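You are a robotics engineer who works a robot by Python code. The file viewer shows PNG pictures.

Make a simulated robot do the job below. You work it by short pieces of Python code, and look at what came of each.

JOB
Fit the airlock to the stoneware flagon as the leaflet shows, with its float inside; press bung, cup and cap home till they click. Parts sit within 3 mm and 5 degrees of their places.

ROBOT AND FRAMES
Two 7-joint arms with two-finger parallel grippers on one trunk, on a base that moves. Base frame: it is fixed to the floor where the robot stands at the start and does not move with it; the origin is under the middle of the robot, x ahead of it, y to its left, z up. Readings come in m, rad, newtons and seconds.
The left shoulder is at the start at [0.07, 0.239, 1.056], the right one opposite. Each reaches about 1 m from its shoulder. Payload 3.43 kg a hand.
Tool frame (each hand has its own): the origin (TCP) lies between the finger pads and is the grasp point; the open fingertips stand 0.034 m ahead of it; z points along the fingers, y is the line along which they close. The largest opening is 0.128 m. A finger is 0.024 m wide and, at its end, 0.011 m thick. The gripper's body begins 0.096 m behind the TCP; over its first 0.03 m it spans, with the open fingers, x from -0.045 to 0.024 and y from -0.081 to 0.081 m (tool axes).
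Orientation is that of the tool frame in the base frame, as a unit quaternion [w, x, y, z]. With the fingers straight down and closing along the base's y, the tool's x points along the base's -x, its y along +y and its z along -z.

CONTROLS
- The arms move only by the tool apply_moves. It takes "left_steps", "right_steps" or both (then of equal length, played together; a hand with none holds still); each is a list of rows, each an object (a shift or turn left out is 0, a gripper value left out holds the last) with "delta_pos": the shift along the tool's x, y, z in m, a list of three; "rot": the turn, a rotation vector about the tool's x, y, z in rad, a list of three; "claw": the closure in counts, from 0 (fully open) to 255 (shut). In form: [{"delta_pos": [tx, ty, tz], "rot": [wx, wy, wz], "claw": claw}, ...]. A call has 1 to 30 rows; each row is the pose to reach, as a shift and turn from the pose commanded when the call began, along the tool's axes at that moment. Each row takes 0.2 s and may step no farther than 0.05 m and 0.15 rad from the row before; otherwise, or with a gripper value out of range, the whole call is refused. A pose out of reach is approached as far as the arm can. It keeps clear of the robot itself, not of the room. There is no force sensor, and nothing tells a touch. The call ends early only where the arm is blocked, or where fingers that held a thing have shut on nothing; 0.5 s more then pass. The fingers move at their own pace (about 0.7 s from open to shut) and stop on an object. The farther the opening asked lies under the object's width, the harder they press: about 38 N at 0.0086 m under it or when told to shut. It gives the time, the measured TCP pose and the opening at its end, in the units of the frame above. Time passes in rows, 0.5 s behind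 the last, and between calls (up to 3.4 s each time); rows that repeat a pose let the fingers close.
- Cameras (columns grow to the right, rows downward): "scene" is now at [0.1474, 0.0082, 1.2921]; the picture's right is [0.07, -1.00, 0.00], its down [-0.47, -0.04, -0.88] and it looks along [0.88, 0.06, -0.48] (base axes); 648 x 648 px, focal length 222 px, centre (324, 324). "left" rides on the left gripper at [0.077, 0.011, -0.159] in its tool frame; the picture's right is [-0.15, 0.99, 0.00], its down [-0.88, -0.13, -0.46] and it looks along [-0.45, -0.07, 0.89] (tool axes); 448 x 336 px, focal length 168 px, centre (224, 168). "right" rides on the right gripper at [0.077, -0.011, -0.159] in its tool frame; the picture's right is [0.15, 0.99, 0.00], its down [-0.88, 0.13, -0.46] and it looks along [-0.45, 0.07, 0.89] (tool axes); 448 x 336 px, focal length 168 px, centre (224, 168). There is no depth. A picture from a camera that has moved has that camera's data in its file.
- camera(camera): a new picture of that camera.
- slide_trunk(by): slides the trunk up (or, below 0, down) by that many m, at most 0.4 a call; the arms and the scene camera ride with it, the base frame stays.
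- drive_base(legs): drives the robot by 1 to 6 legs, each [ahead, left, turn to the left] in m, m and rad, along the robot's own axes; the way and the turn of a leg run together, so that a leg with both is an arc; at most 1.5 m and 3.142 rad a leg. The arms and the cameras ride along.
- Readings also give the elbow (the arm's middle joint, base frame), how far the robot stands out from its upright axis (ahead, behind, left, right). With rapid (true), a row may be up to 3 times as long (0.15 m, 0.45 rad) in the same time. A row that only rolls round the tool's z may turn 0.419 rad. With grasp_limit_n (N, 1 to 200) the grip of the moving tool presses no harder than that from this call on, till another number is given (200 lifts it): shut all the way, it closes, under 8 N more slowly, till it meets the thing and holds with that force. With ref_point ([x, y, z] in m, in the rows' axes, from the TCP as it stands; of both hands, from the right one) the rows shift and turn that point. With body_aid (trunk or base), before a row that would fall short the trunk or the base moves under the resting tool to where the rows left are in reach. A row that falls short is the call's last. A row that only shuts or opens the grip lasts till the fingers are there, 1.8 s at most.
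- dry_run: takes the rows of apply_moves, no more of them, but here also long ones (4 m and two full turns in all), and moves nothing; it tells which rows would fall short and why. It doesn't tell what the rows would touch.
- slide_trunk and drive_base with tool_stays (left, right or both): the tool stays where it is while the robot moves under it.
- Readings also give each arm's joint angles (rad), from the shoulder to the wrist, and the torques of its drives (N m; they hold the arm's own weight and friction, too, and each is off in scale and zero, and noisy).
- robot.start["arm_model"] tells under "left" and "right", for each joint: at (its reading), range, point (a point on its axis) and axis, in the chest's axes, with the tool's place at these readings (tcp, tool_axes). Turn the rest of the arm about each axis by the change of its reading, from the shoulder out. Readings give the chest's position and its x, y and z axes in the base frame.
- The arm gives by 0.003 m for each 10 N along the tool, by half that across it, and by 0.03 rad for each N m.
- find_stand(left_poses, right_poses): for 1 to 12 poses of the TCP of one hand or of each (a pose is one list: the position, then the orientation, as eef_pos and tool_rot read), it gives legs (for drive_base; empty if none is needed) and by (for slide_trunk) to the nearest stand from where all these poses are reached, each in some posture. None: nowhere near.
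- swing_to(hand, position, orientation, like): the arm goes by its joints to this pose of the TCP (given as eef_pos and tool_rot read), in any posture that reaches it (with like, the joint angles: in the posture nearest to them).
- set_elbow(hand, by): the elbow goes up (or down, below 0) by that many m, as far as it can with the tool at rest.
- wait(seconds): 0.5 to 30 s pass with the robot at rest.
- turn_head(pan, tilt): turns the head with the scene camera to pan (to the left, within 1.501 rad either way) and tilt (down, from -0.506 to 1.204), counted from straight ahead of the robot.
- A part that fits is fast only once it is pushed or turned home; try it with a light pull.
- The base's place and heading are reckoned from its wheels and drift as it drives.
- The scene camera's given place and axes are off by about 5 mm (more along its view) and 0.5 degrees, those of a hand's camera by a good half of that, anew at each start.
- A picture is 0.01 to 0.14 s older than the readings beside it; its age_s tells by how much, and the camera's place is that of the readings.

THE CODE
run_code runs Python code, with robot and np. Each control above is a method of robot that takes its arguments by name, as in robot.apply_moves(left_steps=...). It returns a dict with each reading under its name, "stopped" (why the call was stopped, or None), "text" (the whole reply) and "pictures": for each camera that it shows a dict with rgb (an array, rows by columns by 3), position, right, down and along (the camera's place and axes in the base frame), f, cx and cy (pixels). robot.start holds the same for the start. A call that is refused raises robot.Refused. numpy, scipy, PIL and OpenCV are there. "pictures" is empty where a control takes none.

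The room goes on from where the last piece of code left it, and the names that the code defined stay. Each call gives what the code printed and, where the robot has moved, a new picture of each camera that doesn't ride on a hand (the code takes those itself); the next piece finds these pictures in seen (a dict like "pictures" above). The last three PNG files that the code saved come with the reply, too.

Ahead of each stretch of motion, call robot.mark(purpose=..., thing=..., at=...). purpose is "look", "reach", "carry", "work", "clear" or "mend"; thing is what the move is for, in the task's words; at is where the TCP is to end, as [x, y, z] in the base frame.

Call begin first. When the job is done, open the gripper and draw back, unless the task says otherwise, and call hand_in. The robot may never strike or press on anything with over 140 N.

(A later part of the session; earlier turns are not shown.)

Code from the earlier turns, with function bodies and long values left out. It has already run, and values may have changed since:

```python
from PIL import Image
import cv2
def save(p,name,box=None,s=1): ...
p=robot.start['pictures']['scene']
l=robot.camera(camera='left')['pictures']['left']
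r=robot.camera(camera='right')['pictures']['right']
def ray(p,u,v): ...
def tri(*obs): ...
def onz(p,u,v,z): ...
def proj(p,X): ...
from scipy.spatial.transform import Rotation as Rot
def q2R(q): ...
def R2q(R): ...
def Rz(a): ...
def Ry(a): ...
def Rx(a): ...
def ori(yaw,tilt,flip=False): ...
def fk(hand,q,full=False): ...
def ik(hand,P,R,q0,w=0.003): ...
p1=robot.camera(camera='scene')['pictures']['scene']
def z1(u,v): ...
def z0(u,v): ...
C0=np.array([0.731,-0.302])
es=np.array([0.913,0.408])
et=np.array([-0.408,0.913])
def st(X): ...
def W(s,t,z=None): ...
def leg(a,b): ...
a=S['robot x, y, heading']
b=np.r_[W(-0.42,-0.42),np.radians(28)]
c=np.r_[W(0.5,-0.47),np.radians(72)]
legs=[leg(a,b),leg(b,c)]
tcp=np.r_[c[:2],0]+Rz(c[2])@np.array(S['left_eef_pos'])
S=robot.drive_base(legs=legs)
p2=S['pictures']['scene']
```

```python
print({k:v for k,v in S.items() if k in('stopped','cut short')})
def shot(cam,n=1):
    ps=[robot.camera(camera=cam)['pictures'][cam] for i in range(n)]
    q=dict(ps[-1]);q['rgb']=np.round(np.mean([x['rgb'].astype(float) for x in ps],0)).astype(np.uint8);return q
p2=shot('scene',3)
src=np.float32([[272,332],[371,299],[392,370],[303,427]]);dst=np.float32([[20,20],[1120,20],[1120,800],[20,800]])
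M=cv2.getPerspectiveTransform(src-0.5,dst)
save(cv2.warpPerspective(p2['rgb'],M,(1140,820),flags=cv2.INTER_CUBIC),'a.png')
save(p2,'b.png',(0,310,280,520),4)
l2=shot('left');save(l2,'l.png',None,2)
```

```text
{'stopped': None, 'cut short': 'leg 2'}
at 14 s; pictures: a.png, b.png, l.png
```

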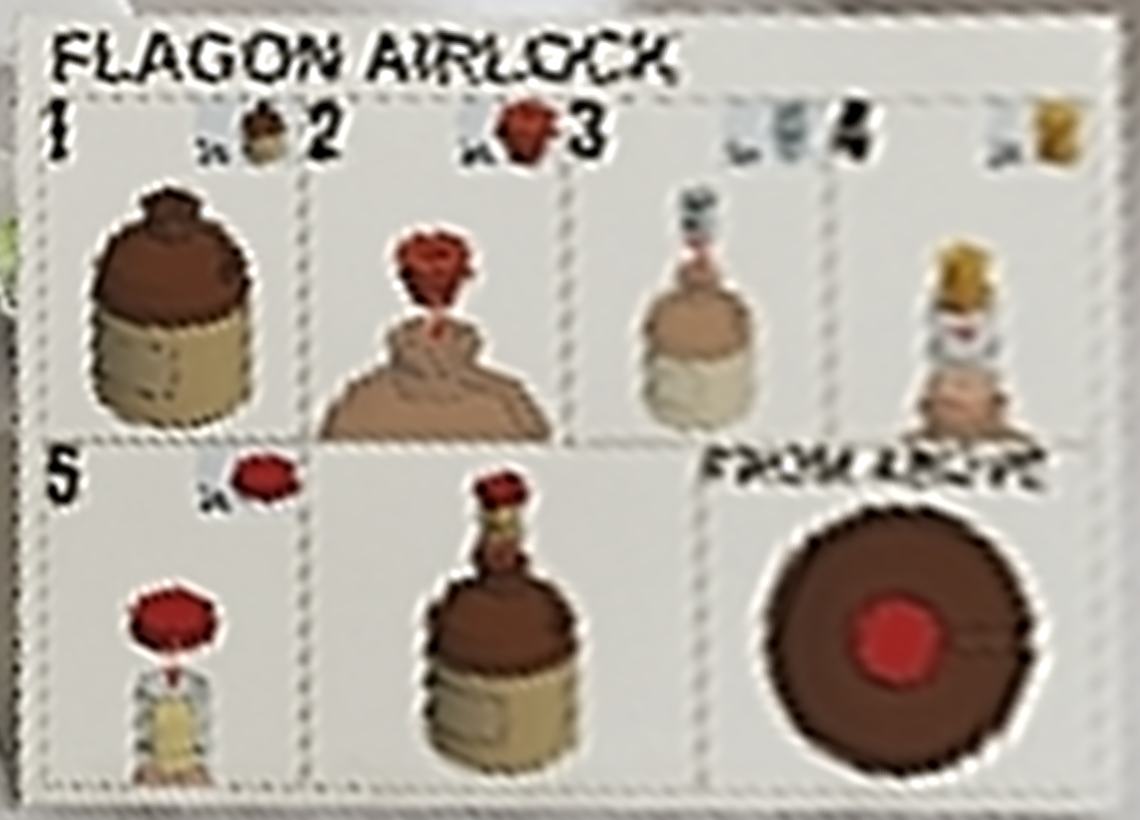

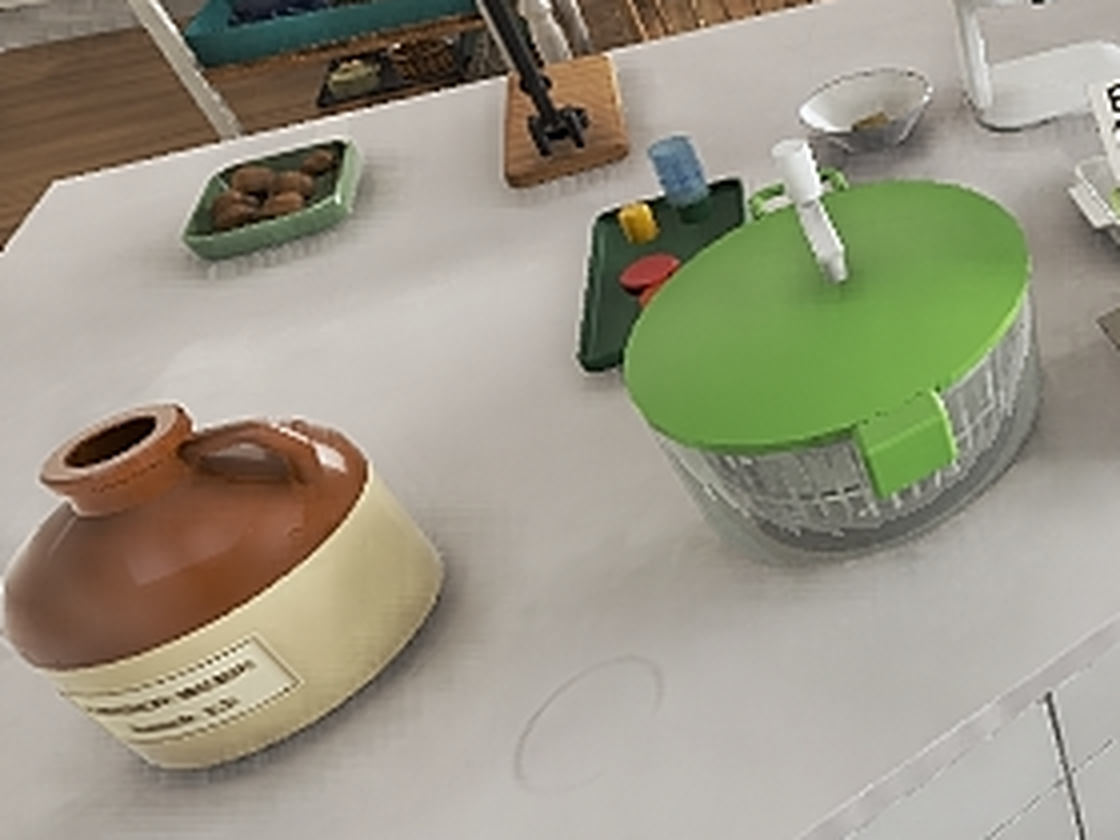

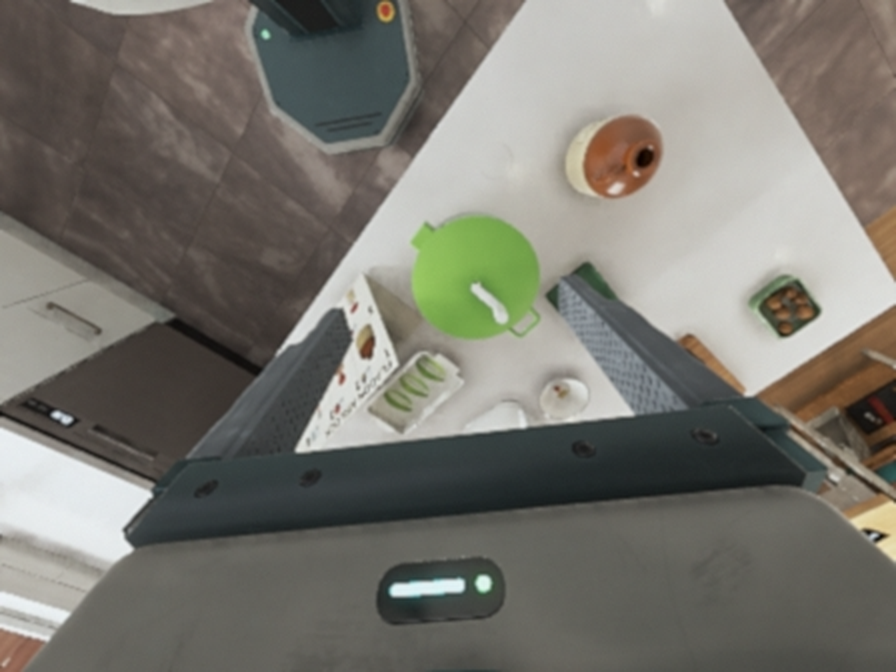

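```python
x,e=tri((p2,110/4,310+443/4),(l2,644/2,157/2));print('mouth',x,st(x),e)
for uv in ((524/2,0),(362/2,234/2),(724/2,0),(890/2,300/2)):
    print(st(onz(l2,*uv,0.9)))
for uv in ((0,643),(262,479),(478,325)): print(st(onz(p2,*uv,0.9)))
print('cup',st(onz(p2,671/4,310+148/4,0.996)))
# reach test
def chestpose(s,t,hd,z=1.255): return np.r_[W(s,t),z],Rz(np.radians(hd))
for hd,s0,t0 in ((0,-0.37,0.30),(-6,-0.37,0.33),(-12,-0.37,0.35)):
    cp,cR=chestpose(s0,t0,hd);print(hd,'shoulder',st(cp+cR@np.array([0.067,0.239,0])),st(cp+cR@np.array([0.067,-0.239,0])))
    q=np.array([1.2,0.8,1.3,1.0,0,-1.2,0])
    for n,X,tl in (('bung',W(.528,.46,.96),0),('cup',W(.555,.616,1.0),10),('flo',W(.51,.61,.96),0),('cap',W(.503,.533,.94),0),('fl',W(.298,.287,1.13),0),('fl2',W(.298,.287,1.26),0)):
        q,e=ik('left',cR.T@(X-cp),cR.T@ori(20,tl),q,0.001);print(n,q,round(e,4),st(cp+cR@fk('left',q,True)[2][3]))
```

```text
mouth [0.8917 0.0861 1.0935] [0.3051 0.2888 1.0935] [np.float64(0.00015148830336009512), np.float64(0.0001514883033600887)]
[ 0.2247 -0.0042  0.9   ]
[ 0.7451 -0.0091  0.9   ]
[0.0032 0.2689 0.9   ]
[0.0442 1.1091 0.9   ]
[0.249  0.0208 0.9   ]
[ 0.6624 -0.013   0.9   ]
[ 1.9412 -0.0243  0.9   ]
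cup [0.5658 0.6106 0.996 ]
0 shoulder [-0.2113  0.4909  1.255 ] [-0.4064  0.0545  1.255 ]
bung [ 1.2149  0.2119  0.6137  0.6922 -0.5197 -1.8298 -0.2202] 0.0 [0.1967 0.4267 1.1373]
cup [ 1.2184  0.4144  0.6585  0.7433 -0.4386 -1.7483 -0.4283] 0.0 [0.204  0.5136 1.1485]
flo [ 1.1485  0.3939  0.6579  0.7753 -0.473  -1.88   -0.4297] 0.0 [0.1963 0.5084 1.1214]
cap [ 1.0963  0.2599  0.6487  0.8867 -0.4895 -1.9045 -0.3592] 0.0 [0.1847 0.4548 1.0931]
fl [ 1.6016 -0.3814  1.3091  1.313  -1.5516 -1.9871 -0.5883] 0.096 [0.1087 0.2045 1.2777]
fl2 [ 2.5056 -0.3814  2.5207  1.537  -2.4807 -1.286  -0.2326] 0.0 [-0.0311  0.2539  1.5659]
-6 shoulder [-0.1922  0.5032  1.255 ] [-0.4318  0.0896  1.255 ]
bung [ 1.1357  0.2631  0.6205  0.8558 -0.4851 -1.9184 -0.2303] 0.0 [0.2035 0.4234 1.1086]
cup [ 1.1224  0.469   0.6799  0.9143 -0.3942 -1.8452 -0.4333] 0.0 [0.2145 0.5119 1.1181]
flo [ 1.0526  0.4477  0.6828  0.9383 -0.4288 -1.9722 -0.4346] 0.0 [0.2048 0.5085 1.0919]
cap [ 1.0191  0.3169  0.6667  1.0223 -0.4503 -1.9819 -0.3557] 0.0 [0.1916 0.4568 1.0686]
fl [ 1.5626 -0.3814  1.2536  1.4829 -1.5544 -1.9871 -0.6478] 0.0778 [0.0962 0.1844 1.2634]
fl2 [ 1.9151 -0.3814  1.4611  1.3269 -1.8498 -1.9871 -0.5551] 0.0645 [0.0751 0.198  1.3982]
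-12 shoulder [-0.1751  0.5037  1.255 ] [-0.4566  0.1174  1.255 ]
bung [ 1.0655  0.3343  0.6517  0.9791 -0.4589 -1.9871 -0.2449] 0.0 [0.2107 0.419  1.0868]
cup [ 1.038   0.5447  0.729   1.0293 -0.3612 -1.9132 -0.4416] 0.0 [0.224  0.5099 1.0973]
flo [ 1.0351  0.4621  0.8743  1.0501 -0.5977 -1.987  -0.5464] 0.0 [0.2182 0.4806 1.0847]
cap [ 1.0137  0.3262  0.8554  1.1253 -0.6185 -1.9864 -0.4688] 0.0 [0.2019 0.4271 1.0646]
fl [ 1.5208 -0.3814  1.1966  1.6606 -1.569  -1.9871 -0.7143] 0.0503 [0.0779 0.1561 1.2481]
fl2 [ 1.8481 -0.3814  1.3268  1.5079 -1.8326 -1.9871 -0.6491] 0.0419 [0.0643 0.1674 1.3762]
at 14 s; pictures: none, as the robot has not moved
```

```python
for hd,s0,t0,zc in ((0,-0.37,0.28,1.255),(-6,-0.37,0.30,1.255),(-6,-0.37,0.30,1.355)):
    cp,cR=chestpose(s0,t0,hd,zc);print(hd,'shoulder',st(cp+cR@np.array([0.067,0.239,0])),st(cp+cR@np.array([0.067,-0.239,0])))
    q0=np.array([1.3,0.8,-1.2,1.0,1.2,-1.5,0])
    for n,X,tl in (('bung',W(.528,.46,.96),0),('cup',W(.555,.616,1.0),0),('flo',W(.51,.61,.96),0),('cap',W(.503,.533,.94),0),('fl',W(.298,.287,1.13),0),('fl2',W(.298,.287,1.26),0)):
        q,e=ik('left',cR.T@(X-cp),cR.T@ori(20,tl),q0,0.001);print(n,q,round(e,4),st(cp+cR@fk('left',q,True)[2][3]))
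```

```text
0 shoulder [-0.2113  0.4709  1.255 ] [-0.4064  0.0345  1.255 ]
bung [ 1.3475  0.6906 -1.1566  0.6984  1.2547 -1.6119  0.3148] 0.0 [0.2044 0.558  1.1924]
cup [ 1.493   0.6764 -1.0855  0.1742  1.1283 -1.5665 -0.1713] 0.0099 [0.2106 0.5506 1.2447]
flo [ 1.3033  0.9139 -1.1365  0.7436  1.2995 -1.6008  0.1394] 0.0 [0.1742 0.6496 1.1947]
cap [ 1.2626  0.8636 -1.1426  0.8762  1.2978 -1.5898  0.3163] 0.0 [0.1794 0.6311 1.1784]
fl [ 1.5133  0.7732 -1.1841  1.7228  1.5849 -1.9202  1.2934] 0.0 [0.2013 0.5897 1.2503]
fl2 [ 1.835   0.7281 -1.326   1.565   1.7856 -1.9871  1.2565] 0.0 [0.1936 0.5754 1.3535]
-6 shoulder [-0.1922  0.4732  1.255 ] [-0.4318  0.0596  1.255 ]
bung [ 1.2938  0.8595 -1.1357  0.8654  1.2905 -1.6232  0.4132] 0.0 [0.2156 0.589  1.1874]
cup [ 1.4295  0.8925 -1.1485  0.4361  1.2501 -1.6224 -0.0295] 0.0 [0.2174 0.5991 1.2289]
flo [ 1.2353  1.0873 -1.1246  0.9016  1.3598 -1.5918  0.2314] 0.0 [0.1792 0.6799 1.1958]
cap [ 1.2064  1.0236 -1.133   1.0102  1.3486 -1.5768  0.3986] 0.0 [0.1885 0.657  1.1812]
fl [ 1.5074  0.885  -1.1769  1.7852  1.6081 -1.917   1.3528] 0.0 [0.2195 0.595  1.2507]
fl2 [ 1.8619  0.8364 -1.3526  1.6281  1.8115 -1.9871  1.3185] 0.0 [0.2119 0.581  1.3528]
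-6 shoulder [-0.1922  0.4732  1.355 ] [-0.4318  0.0596  1.355 ]
bung [ 1.1674  0.7946 -1.1383  0.7366  1.2836 -1.4575  0.3514] 0.0 [0.2112 0.5682 1.2433]
cup [ 1.3182  0.7747 -1.1275  0.1766  1.2784 -1.4381 -0.1652] 0.0021 [0.2243 0.5532 1.2887]
flo [ 1.0878  1.0166 -1.1206  0.7794  1.3744 -1.4199  0.1749] 0.0 [0.1805 0.6598 1.2529]
cap [ 1.0705  0.9518 -1.1355  0.8822  1.3414 -1.4078  0.3404] 0.0 [0.187  0.6362 1.238 ]
fl [ 1.3084  0.903  -1.1708  1.8268  1.4626 -1.7965  1.333 ] 0.0 [0.2114 0.6059 1.2941]
fl2 [ 1.5671  0.8735 -1.1799  1.7594  1.6474 -1.9529  1.3542] 0.0 [0.2207 0.5904 1.3682]
at 14 s; pictures: none, as the robot has not moved
```

```python
a=S['robot x, y, heading'];b=np.r_[W(-0.40,-0.38),np.radians(30)];c=np.r_[W(-0.372,0.28),np.radians(-6)]
legs=[leg(a,b),leg(b,c)];print(legs,c)
tcp=np.r_[c[:2],0]+Rz(c[2])@np.array([0.454,0.329,1.537])
robot.mark(purpose="reach",thing="bung",at=[float(v) for v in tcp])
S=robot.drive_base(legs=legs);print(S['text'])
p3=shot('scene',3);l3=shot('left',3);r3=shot('right',3)
save(p3,'a.png',(0,300,260,520),4);save(l3,'l.png',None,2);save(r3,'r.png',None,2)
```

```text
[[-0.7906322482089393, 0.48286820949176157, -0.7264012244017012], [-0.11257426662734613, 0.6620953582163668, -0.6283185307179586]] [ 0.2771 -0.1981 -0.1047]
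time_s: 22.6
left_eef_pos: [0.7895, 0.0882, 1.5364]
left_tool_rot: [0.0, 0.064, 0.998, -0.001]
left_gripper_width: 0.1279
left_joint angles: [-0.253, 2.557, 0.82, 1.307, 2.494, -2.005, 0.515]
left_joint torques: [12.91, 9.83, 2.66, -4.5, 0.14, 0.09, 0.06]
left_elbow: [0.5355, 0.247, 1.6077]
right_eef_pos: [0.6486, -0.2677, 1.5795]
right_tool_rot: [-0.001, 0.064, 0.998, 0.0]
right_gripper_width: 0.1283
right_joint angles: [2.761, 0.232, -1.737, 1.251, -0.461, 2.011, -1.955]
right_joint torques: [11.79, 1.14, 4.52, -6.41, 0.02, -0.17, -0.16]
right_elbow: [0.4901, -0.5142, 1.6476]
trunk travel left (down, up): [-0.736, 0.204]
robot x, y, heading: [0.2975, -0.1831, -0.125]
stands out: [0.511, 0.299, 0.546, 0.383]
chest position: [0.3003, -0.1813, 1.2552]
chest axes: [[0.9918, -0.1278, -0.0026], [0.1278, 0.9918, -0.0016], [0.0028, 0.0013, 1.0]]
head pan, tilt: [0.073, 0.494]
cut short: leg 1
at 23 s; pictures: scene, a.png, l.png, r.png
```

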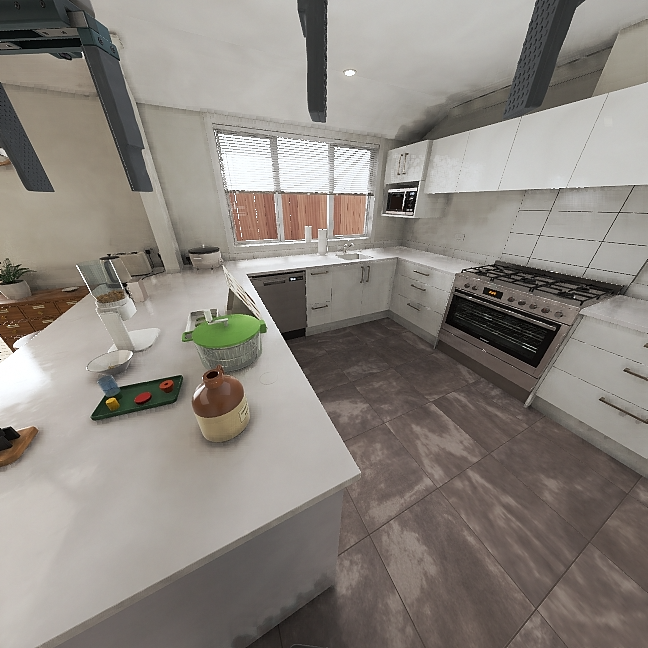

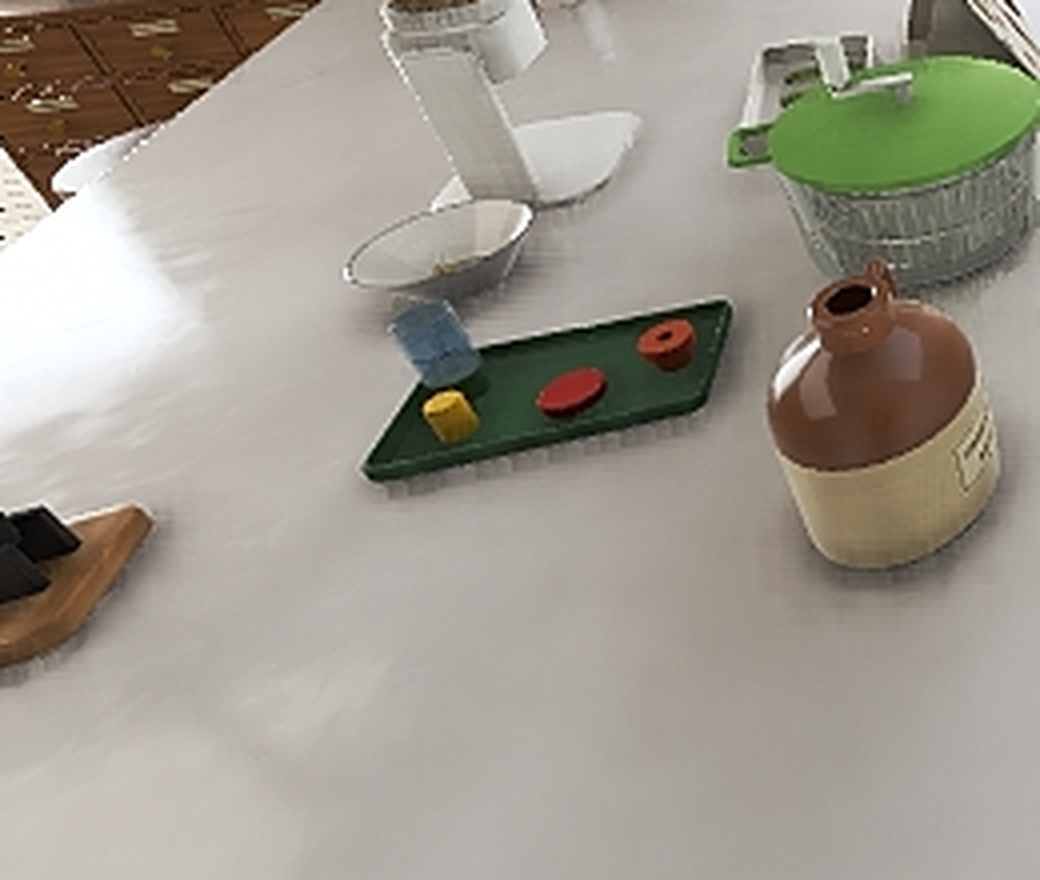

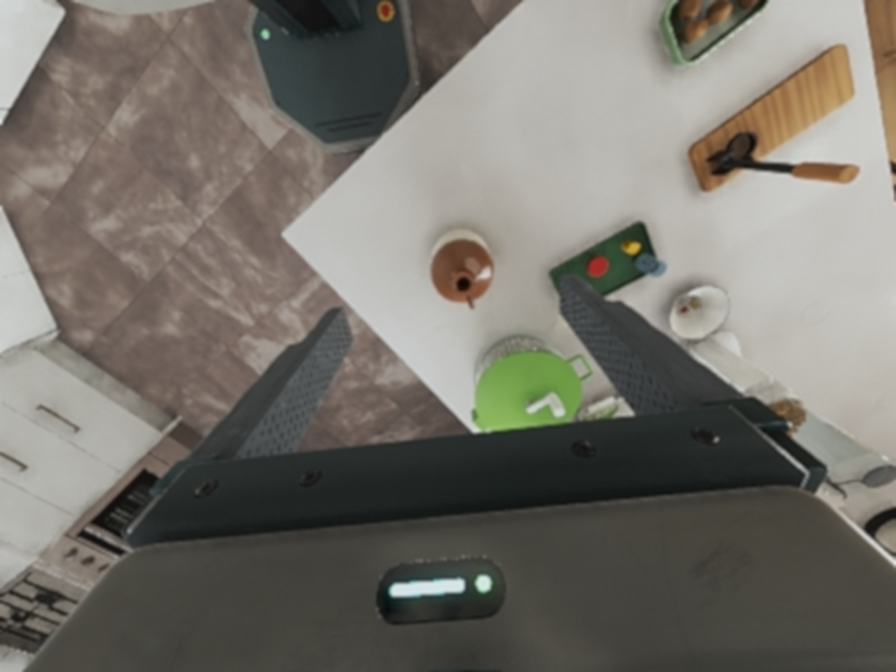

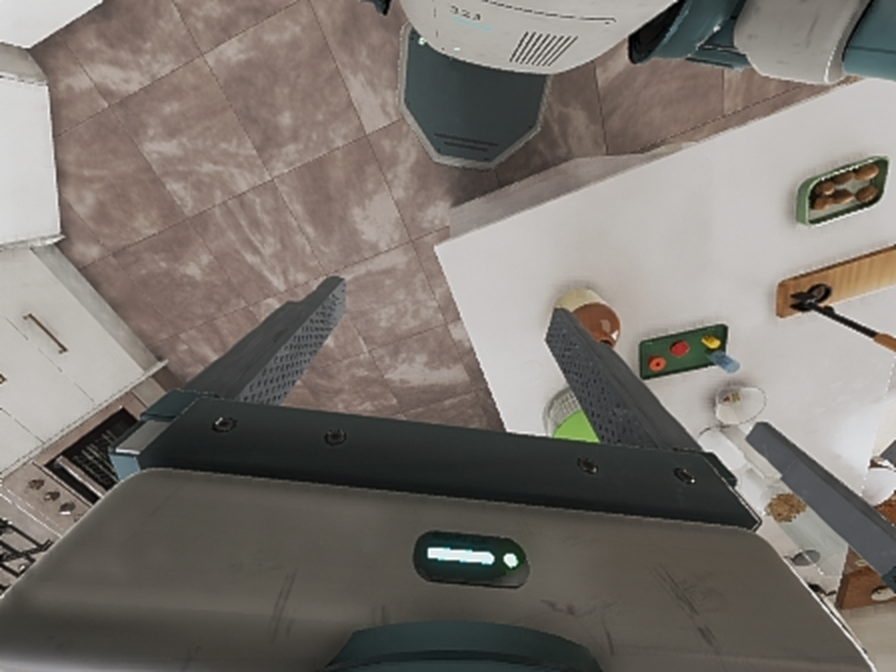

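```python
def z3(u,v): return (p3,u/4,300+v/4)
E={}
for n,obs in dict(mouth=[z3(849,297),(l3,464/2,284/2)],bung=[z3(665,336),(r3,657/2,364/2)],cap=[z3(571,389),(l3,598/2,267/2),(r3,680/2,349/2)],flo=[z3(443,402),(l3,635/2,247/2),(r3,714/2,345/2)],cup=[z3(420,320),(l3,657/2,268/2),(r3,731/2,366/2)],lever=[(l3,853/2,173/2),(r3,895/2,346/2)],corner=[(p3,361,473),(l3,282/2,234/2),(r3,436/2,246/2)]).items():
    x,e=tri(*obs);E[n]=x;print(n,x,st(x),np.array(e))
def chest(S): return np.array(S['chest position']),np.array(S['chest axes']).T
cp,cR=chest(S)
qc=np.array(S['left_joint angles']);P,R=fk('left',qc);print(cp+cR@P)
RW=ori(25,12)
X=E['bung']+np.array([0,0,0.02])-0.15*RW[:,2]
qt,e=ik('left',cR.T@(X-cp),cR.T@RW,np.array([1.3,0.8,-1.2,1.0,1.2,-1.5,0.3]),0.001);print(X,qt,e)
for f in np.linspace(0,1,9):
    P,R,pts=fk('left',qc+(qt-qc)*f,True);print(cp+cR@P,cp+cR@pts[3])
def rows_for(P0,R0_,poses):
    out=[]
    for ps in poses:
        d=dict(delta_pos=[float(v) for v in R0_.T@(ps[0]-P0)],rot=[float(v) for v in Rot.from_matrix(R0_.T@ps[1]).as_rotvec()])
        if len(ps)>2 and ps[2] is not None: d['claw']=int(round(ps[2]))
        out.append(d)
    return out
def pose(S,h='left'): return np.array(S[h+'_eef_pos']),q2R(S[h+'_tool_rot'])
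print(robot.dry_run(left_steps=rows_for(*pose(S),[(X,RW)]))['text'])
```

```text
mouth [0.9152 0.0804 1.0925] [0.3242 0.274  1.0925] [0.0015 0.0015]
bung [1.0558 0.3246 0.9378] [0.5522 0.4395 0.9378] [0.0008 0.0008]
cap [1.0168 0.3865 0.9189] [0.5419 0.512  0.9189] [0.0003 0.0002 0.0004]
flo [0.9897 0.4614 0.9368] [0.5477 0.5914 0.9368] [0.0003 0.0039 0.0038]
cup [1.0249 0.4802 0.9917] [0.5875 0.5943 0.9917] [0.0013 0.0006 0.0018]
lever [0.9156 0.7561 1.066 ] [0.6003 0.8907 1.066 ] [0.0039 0.0039]
corner [ 0.7491 -0.2973  0.9057] [ 0.0184 -0.0031  0.9057] [0.0043 0.001  0.0041]
[0.7863 0.0864 1.5382]
[1.0276 0.3114 1.1045] [ 1.4191  1.0727 -1.0949  1.3558  1.2672 -1.7397  0.7689] 4.432834382417202e-06
[0.7863 0.0864 1.5382] [0.5386 0.247  1.6083]
[0.7734 0.2379 1.5335] [0.4751 0.3246 1.5736]
[0.7513 0.3701 1.4832] [0.4299 0.389  1.5128]
[0.7414 0.4637 1.3948] [0.4114 0.4362 1.4359]
[0.758  0.5086 1.289 ] [0.4235 0.4635 1.3557]
[0.8038 0.5052 1.1907] [0.4643 0.4698 1.2859]
[0.8719 0.4623 1.1207] [0.5268 0.4559 1.2382]
[0.9505 0.3933 1.0908] [0.6002 0.4237 1.2204]
[1.0276 0.3114 1.1046] [0.6718 0.3766 1.2352]
every row is in reach
at 23 s; pictures: scene
```

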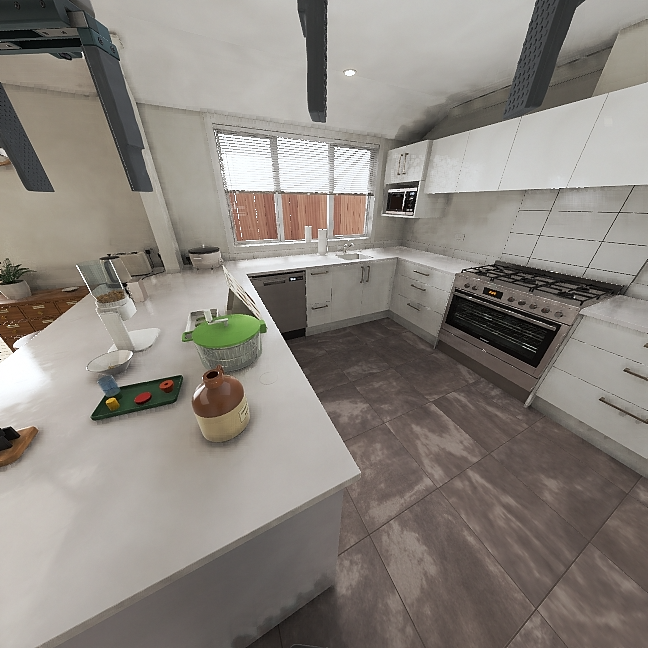

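```python
def fl(v): return [float(x) for x in v]
X=np.array([0.99,0.29,1.21])
qt,e=ik('left',cR.T@(X-cp),cR.T@RW,np.array([1.5,0.9,-1.2,1.3,1.3,-1.7,0.8]),0.001);print(qt,e)
robot.mark(purpose="reach",thing="bung",at=[1.056,0.325,0.96])
try:
    S=robot.swing_to(hand='left',position=fl(X),orientation=R2q(RW),like=fl(qt));print(S['text'])
    l4=shot('left',4);save(l4,'l.png',None,3)
except robot.Refused as ex: print('refused',ex)
```

```text
[ 1.6404  1.0858 -1.1459  1.4457  1.3626 -1.9249  0.8507] 1.3631956831509326e-06
time_s: 29.3
left_eef_pos: [0.9911, 0.2887, 1.2112]
left_tool_rot: [0.102, -0.215, 0.971, 0.024]
left_gripper_width: 0.1279
left_joint angles: [1.677, 1.096, -1.197, 1.461, 1.388, -1.913, 0.867]
left_joint torques: [19.65, 0.37, 5.38, 0.71, -0.07, 0.16, 0.07]
left_elbow: [0.6639, 0.3812, 1.2924]
right_eef_pos: [0.648, -0.2674, 1.5803]
right_tool_rot: [-0.001, 0.064, 0.998, 0.0]
right_gripper_width: 0.1283
right_joint angles: [2.758, 0.237, -1.728, 1.255, -0.464, 2.012, -1.95]
right_joint torques: [11.48, 1.44, 4.63, -6.31, 0.02, -0.24, -0.19]
right_elbow: [0.488, -0.5212, 1.6479]
trunk travel left (down, up): [-0.736, 0.204]
robot x, y, heading: [0.2975, -0.1831, -0.125]
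stands out: [0.682, 0.299, 0.683, 0.384]
chest position: [0.3039, -0.1812, 1.2555]
chest axes: [[0.9918, -0.1279, -0.0032], [0.1279, 0.9918, -0.0017], [0.0034, 0.0013, 1.0]]
head pan, tilt: [0.073, 0.494]
at 29 s; pictures: scene, l.png
```

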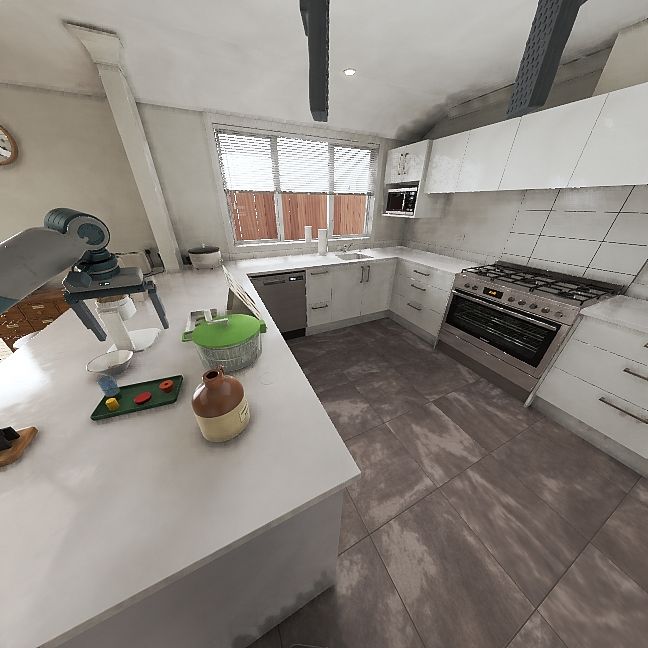

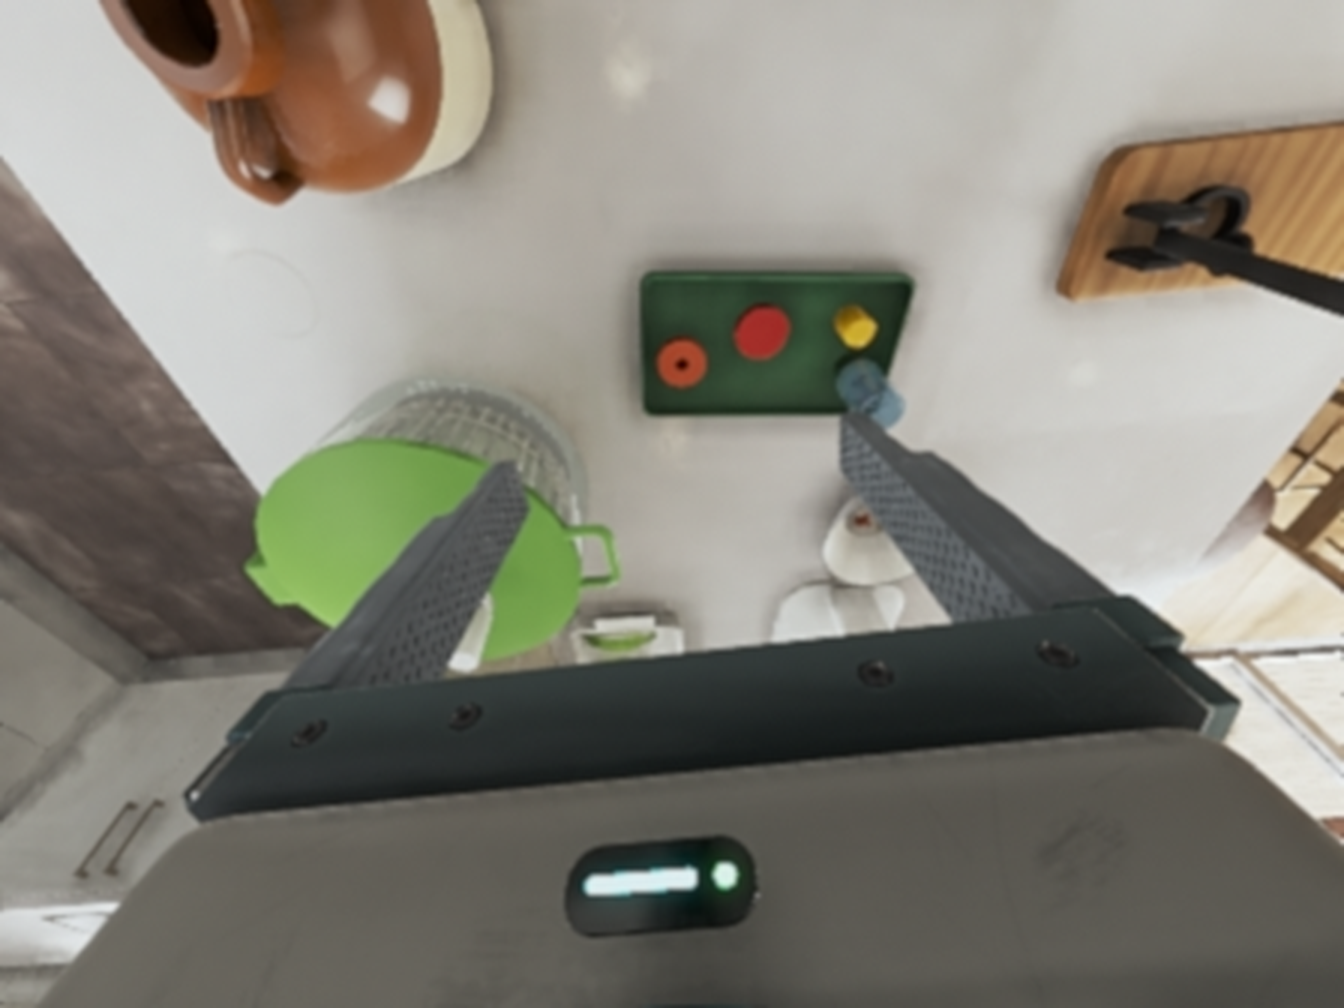

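```python
from PIL import ImageDraw
from scipy.spatial.transform import Slerp
from scipy.interpolate import PchipInterpolator,CubicSpline
def claw(w): return float(np.clip(255*(1-w/0.128),0,255))
CL={'left':0.,'right':0.}
def plan(h,pts,R=None,w=None,step=0.035,nmin=2,wfrac=(0,1)):
    P0,Ra=pose(S,h);Rb=Ra if R is None else R
    pts=np.array([P0]+[np.array(x,float) for x in pts])
    # corner-rounded path
    if len(pts)>2:
        for k in range(3):
            n=[pts[0]]
            for i in range(len(pts)-1):
                if i>0:n.append(.75*pts[i]+.25*pts[i+1])
                if i<len(pts)-2:n.append(.25*pts[i]+.75*pts[i+1])
            n.append(pts[-1]);pts=np.array(n)
    L=np.r_[0,np.cumsum(np.linalg.norm(np.diff(pts,axis=0),axis=1))]
    rv=Rot.from_matrix(Ra.T@Rb).as_rotvec()
    n=int(min(30,max(nmin,np.ceil(1.35*L[-1]/step),np.ceil(1.35*np.linalg.norm(rv)/0.13))))
    out=[]
    for i in range(1,n+1):
        u=i/n;f=0.3*u+0.7*(3*u*u-2*u**3)
        P=np.array([np.interp(f*L[-1],L,pts[:,k]) for k in range(3)])
        g=np.clip((u-wfrac[0])/(wfrac[1]-wfrac[0]),0,1)
        out.append((P,Ra@Rot.from_rotvec(rv*f).as_matrix(),None if (w is None or g==0) else CL[h]+(claw(w)-CL[h])*g))
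    return rows_for(P0,Ra,out)
def rep(h='left'):
    print('t',S['time_s'],'stopped',S['stopped'],'pos',S[h+'_eef_pos'],'rot',S[h+'_tool_rot'],'w',S[h+'_gripper_width'],'\n  q',S[h+'_joint angles'],'tau',S[h+'_joint torques'],'elbow',S[h+'_elbow'],'chest',S['chest position'],{k:v for k,v in S.items() if k not in robot.start})
def go(pts,R=None,w=None,h='left',step=0.04,nmin=2,wfrac=(0,1),**kw):
    global S
    rows=plan(h,pts,R,w,step,nmin,wfrac)
    d=robot.dry_run(**{h+'_steps':rows})['text']
    if 'every row is in reach' not in d: print('DRY',d);raise RuntimeError('reach')
    S=robot.apply_moves(**{h+'_steps':rows},**kw)
    if w is not None: CL[h]=claw(w)
    rep(h)
def circ(c,r,n=72,ax=None):
    a=np.linspace(0,2*np.pi,n,endpoint=False);P=np.stack([r*np.cos(a),r*np.sin(a),0*a],1)
    if ax is not None: P=P@ax.T
    return np.array(c)+P
def over(p,name,cen,half,s,curves=(),gain=1):
    u0,v0=int(cen[0]-half),int(cen[1]-half)
    a=p['rgb'] if gain==1 else (255*(p['rgb']/255.)**(1/gain)).astype(np.uint8)
    im=Image.fromarray(a).crop((u0,v0,u0+2*half,v0+2*half)).resize((2*half*s,2*half*s),Image.BICUBIC);d=ImageDraw.Draw(im)
    cols=['cyan','lime','magenta','yellow','white','blue']
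    for i,c in enumerate(curves):
        for u,v in (proj(p,c)-[u0,v0])*s: d.ellipse([u-1,v-1,u+1,v+1],fill=cols[i%6])
    if name: im.save(name)
    return im
def tips(S,h='left'):
    P,R=pose(S,h);w=S[h+'_gripper_width']/2;o=[]
    for sg in(-1,1):
        for x in np.linspace(-.012,.012,9): o+= [[x,sg*w,.034]]
        for y in np.linspace(0,.011,5): o+=[[.012,sg*(w+y),.034]]
        for z in np.linspace(0,.034,8): o+=[[.012,sg*w,z],[-.012,sg*w,z]]
    return P+np.array(o)@R.T
x,e=tri(z3(665,336),(r3,657/2,364/2),(l4,682/3,364/3));print(x,e,onz(l4,682/3,364/3,0.937))
B=onz(l4,682/3,364/3,0.937)
over(l4,'a.png',(226,160),80,7,[tips(S)],1.5)
S4=S
go([B-RW[:,2]*(0.034+0.035)],RW,w=0.066)
l5=shot('left',4);S5=S
over(l5,'b.png',(250,140),100,6,[tips(S),circ(B,.019)],1.3)
```

```text
[1.0549 0.3256 0.9372] [np.float64(0.0011924783882819206), np.float64(0.0020298501235896946), np.float64(0.002892522484955763)] [1.0524 0.3271 0.937 ]
t 32.3 stopped None pos [1.0384, 0.3222, 1.0042] rot [0.101, -0.216, 0.971, 0.021] w 0.066 
  q [1.349, 1.096, -1.271, 1.326, 1.302, -1.492, 0.777] tau [21.44, 4.91, 5.88, 0.55, -0.17, 0.14, 0.05] elbow [0.6615, 0.38, 1.2169] chest [0.3039, -0.181, 1.2552] {"left joints allow a turn about the tool's z of": [3.665, -2.269]}
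at 32 s; pictures: scene, a.png, b.png
```

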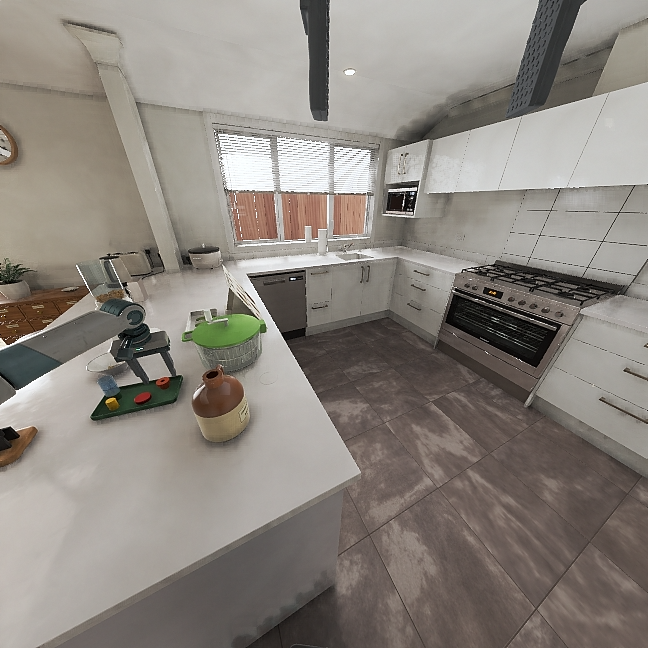

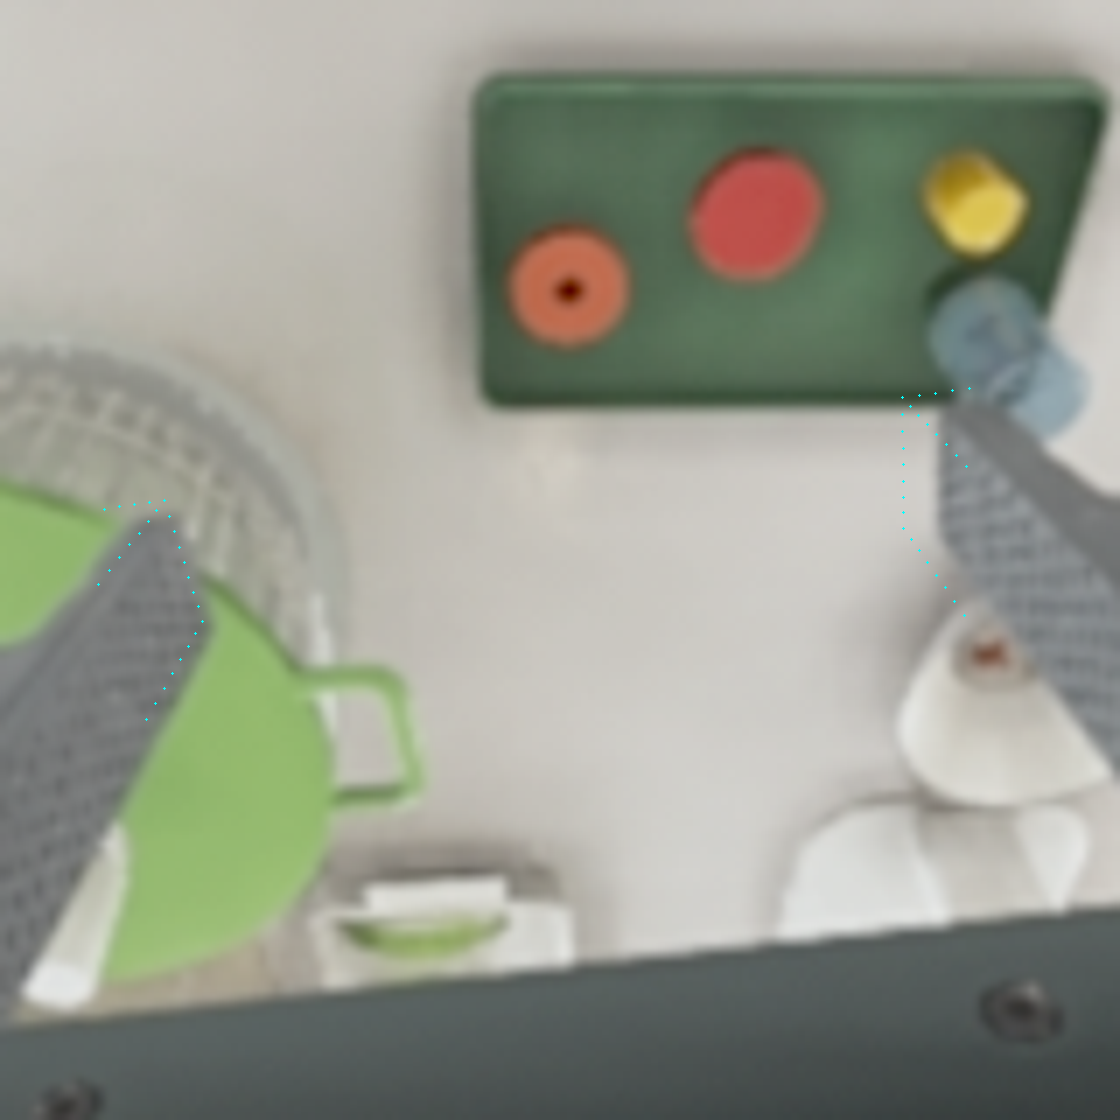

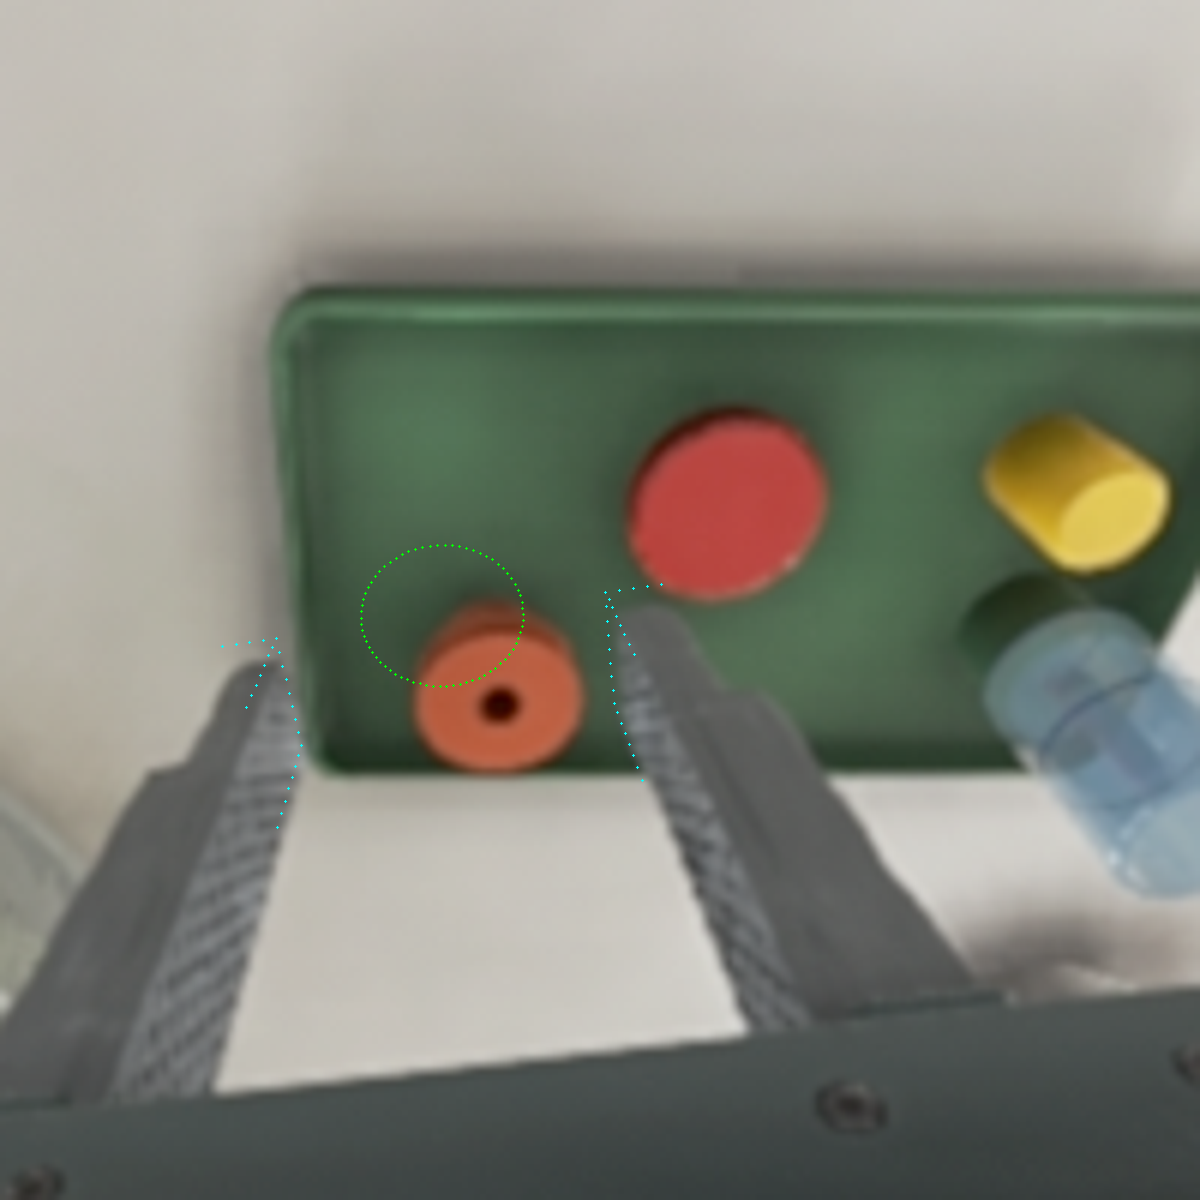

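```python
p5=shot('scene',3);r5=shot('right',3);l5b=shot('left',4)
def side(ims,name):
    Wd=sum(i.width for i in ims);o=Image.new('RGB',(Wd,max(i.height for i in ims)));x=0
    for i in ims:o.paste(i,(x,0));x+=i.width
    o.save(name)
side([over(p3,None,(140,390),55,7),over(p5,None,(140,390),55,7,[tips(S)])],'a.png')
side([over(r3,None,(343,177),32,11),over(r5,None,(343,177),32,11,[tips(S)])],'b.png')
print(np.abs(l5b['rgb'].astype(int)-l5['rgb']).max())
def lb(u,v): return (l5,150+u/6,40+v/6)
print(onz(*lb(499,705),0.937),onz(*lb(729,509),0.915),onz(l4,146+756/7,80+217/7,0.915),onz(*lb(1114,521),0.935),onz(l4,146+990/7,80+216/7,0.935))
for q,s_ in ((l4,S4),(l5,S5),(l5b,S5)):
    P,R=pose(s_);print(R.T@(q['position']-P),R.T@q['right'],R.T@q['down'],R.T@q['along'])
```

```text
18
[1.0721 0.3478 0.937 ] [1.0161 0.3893 0.915 ] [1.0146 0.3897 0.915 ] [0.9875 0.4657 0.935 ] [0.9848 0.4648 0.935 ]
[ 0.0772  0.0133 -0.159 ] [-0.1448  0.9894  0.0013] [-0.8818 -0.1284 -0.4538] [-0.4487 -0.0669  0.8911]
[ 0.0761  0.0109 -0.1581] [-0.1462  0.9892  0.002 ] [-0.8796 -0.1291 -0.458 ] [-0.4529 -0.0688  0.8889]
[ 0.0761  0.0109 -0.1581] [-0.1462  0.9892  0.002 ] [-0.8796 -0.1291 -0.458 ] [-0.4529 -0.0688  0.8889]
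at 32 s; pictures: a.png, b.png
```

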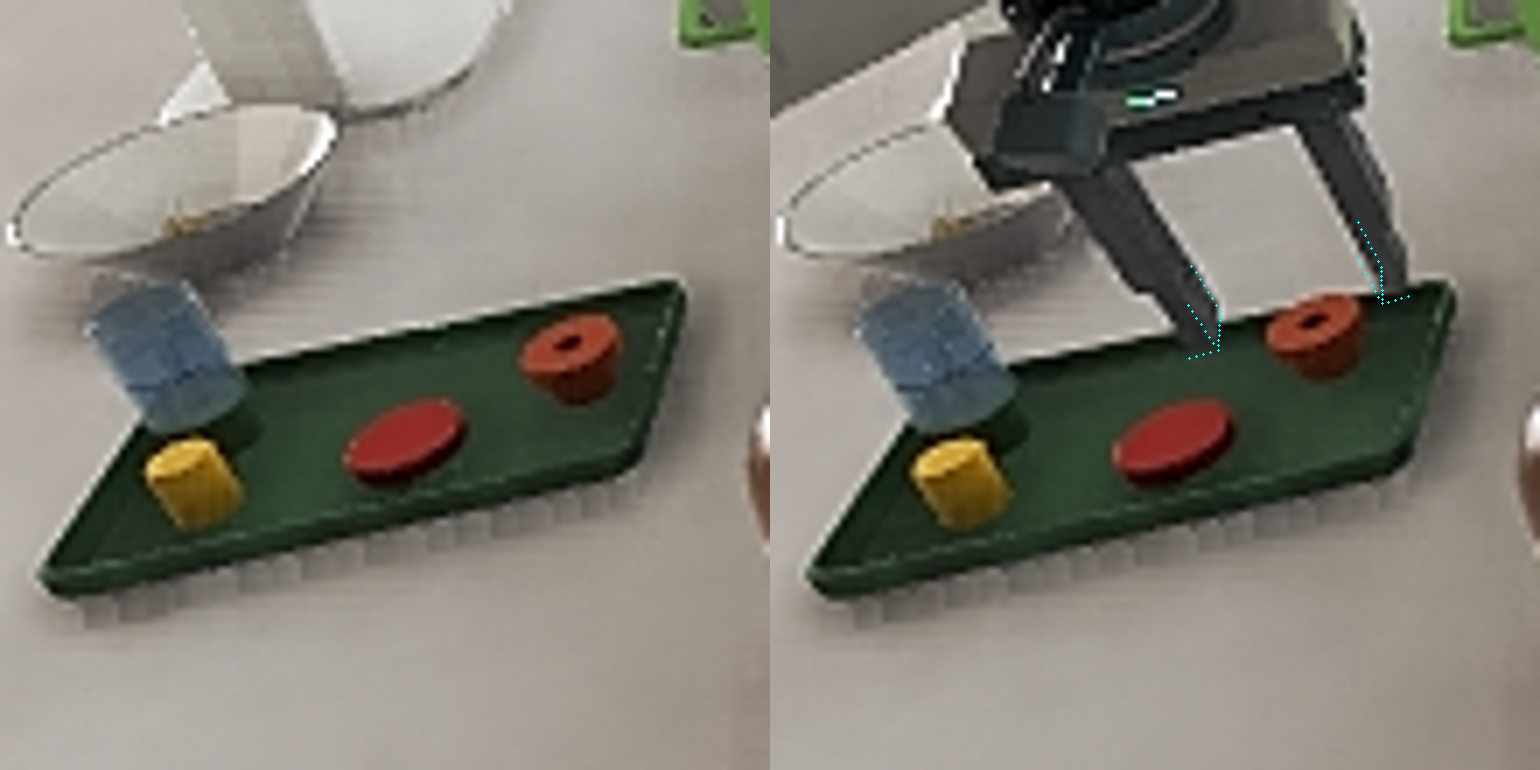

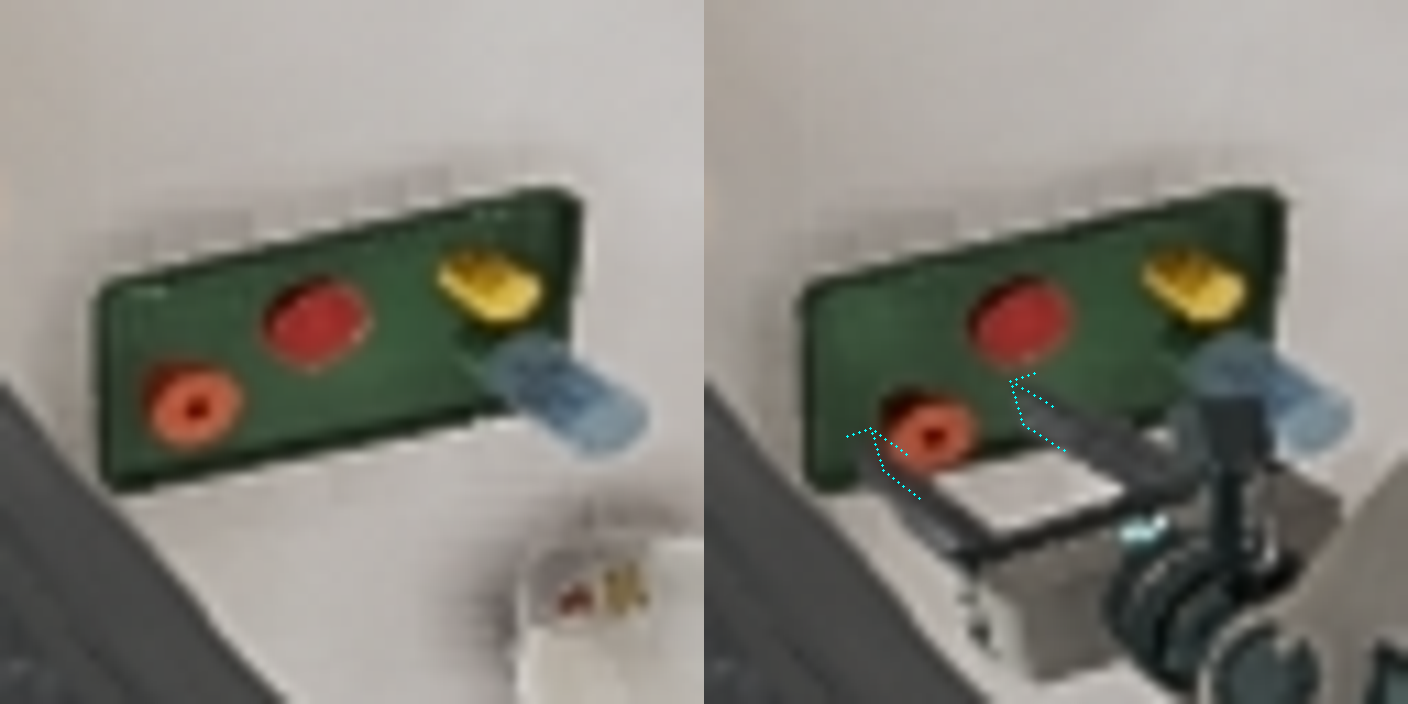

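```python
def camR(q): return np.stack([q['right'],q['down'],q['along']],1)
for a_,b_ in ((p,l),(p2,l2),(p3,l3),(p,r),(p3,r3),(p5,r5)):
    print(camR(a_).T@(b_['position']-a_['position']),Rot.from_matrix(camR(a_).T@camR(b_)).as_rotvec())
print(p3['position'],p5['position'],p3['along'],p5['along'])
save(l5,'a.png',None,3)
save(l3,'b.png',(200,10,448,220),6)
save(r3,'c.png',(270,70,448,230),8)
```

```text
[-0.3144 -0.3015  0.1244] [-0.2293 -0.8809 -2.8432]
[-0.315  -0.3017  0.1246] [-0.2285 -0.8822 -2.8446]
[-0.3144 -0.2996  0.1246] [-0.2312 -0.8817 -2.841 ]
[ 0.0693 -0.2791 -0.0033] [-0.0802  0.9169  2.9493]
[ 0.0679 -0.279  -0.0021] [-0.0805  0.9154  2.9477]
[ 0.07   -0.2782 -0.0044] [-0.0807  0.9156  2.9485]
[ 0.4452 -0.1924  1.4922] [ 0.4463 -0.1921  1.4918] [ 0.8779 -0.0481 -0.4764] [ 0.8776 -0.0483 -0.477 ]
at 32 s; pictures: a.png, b.png, c.png
```

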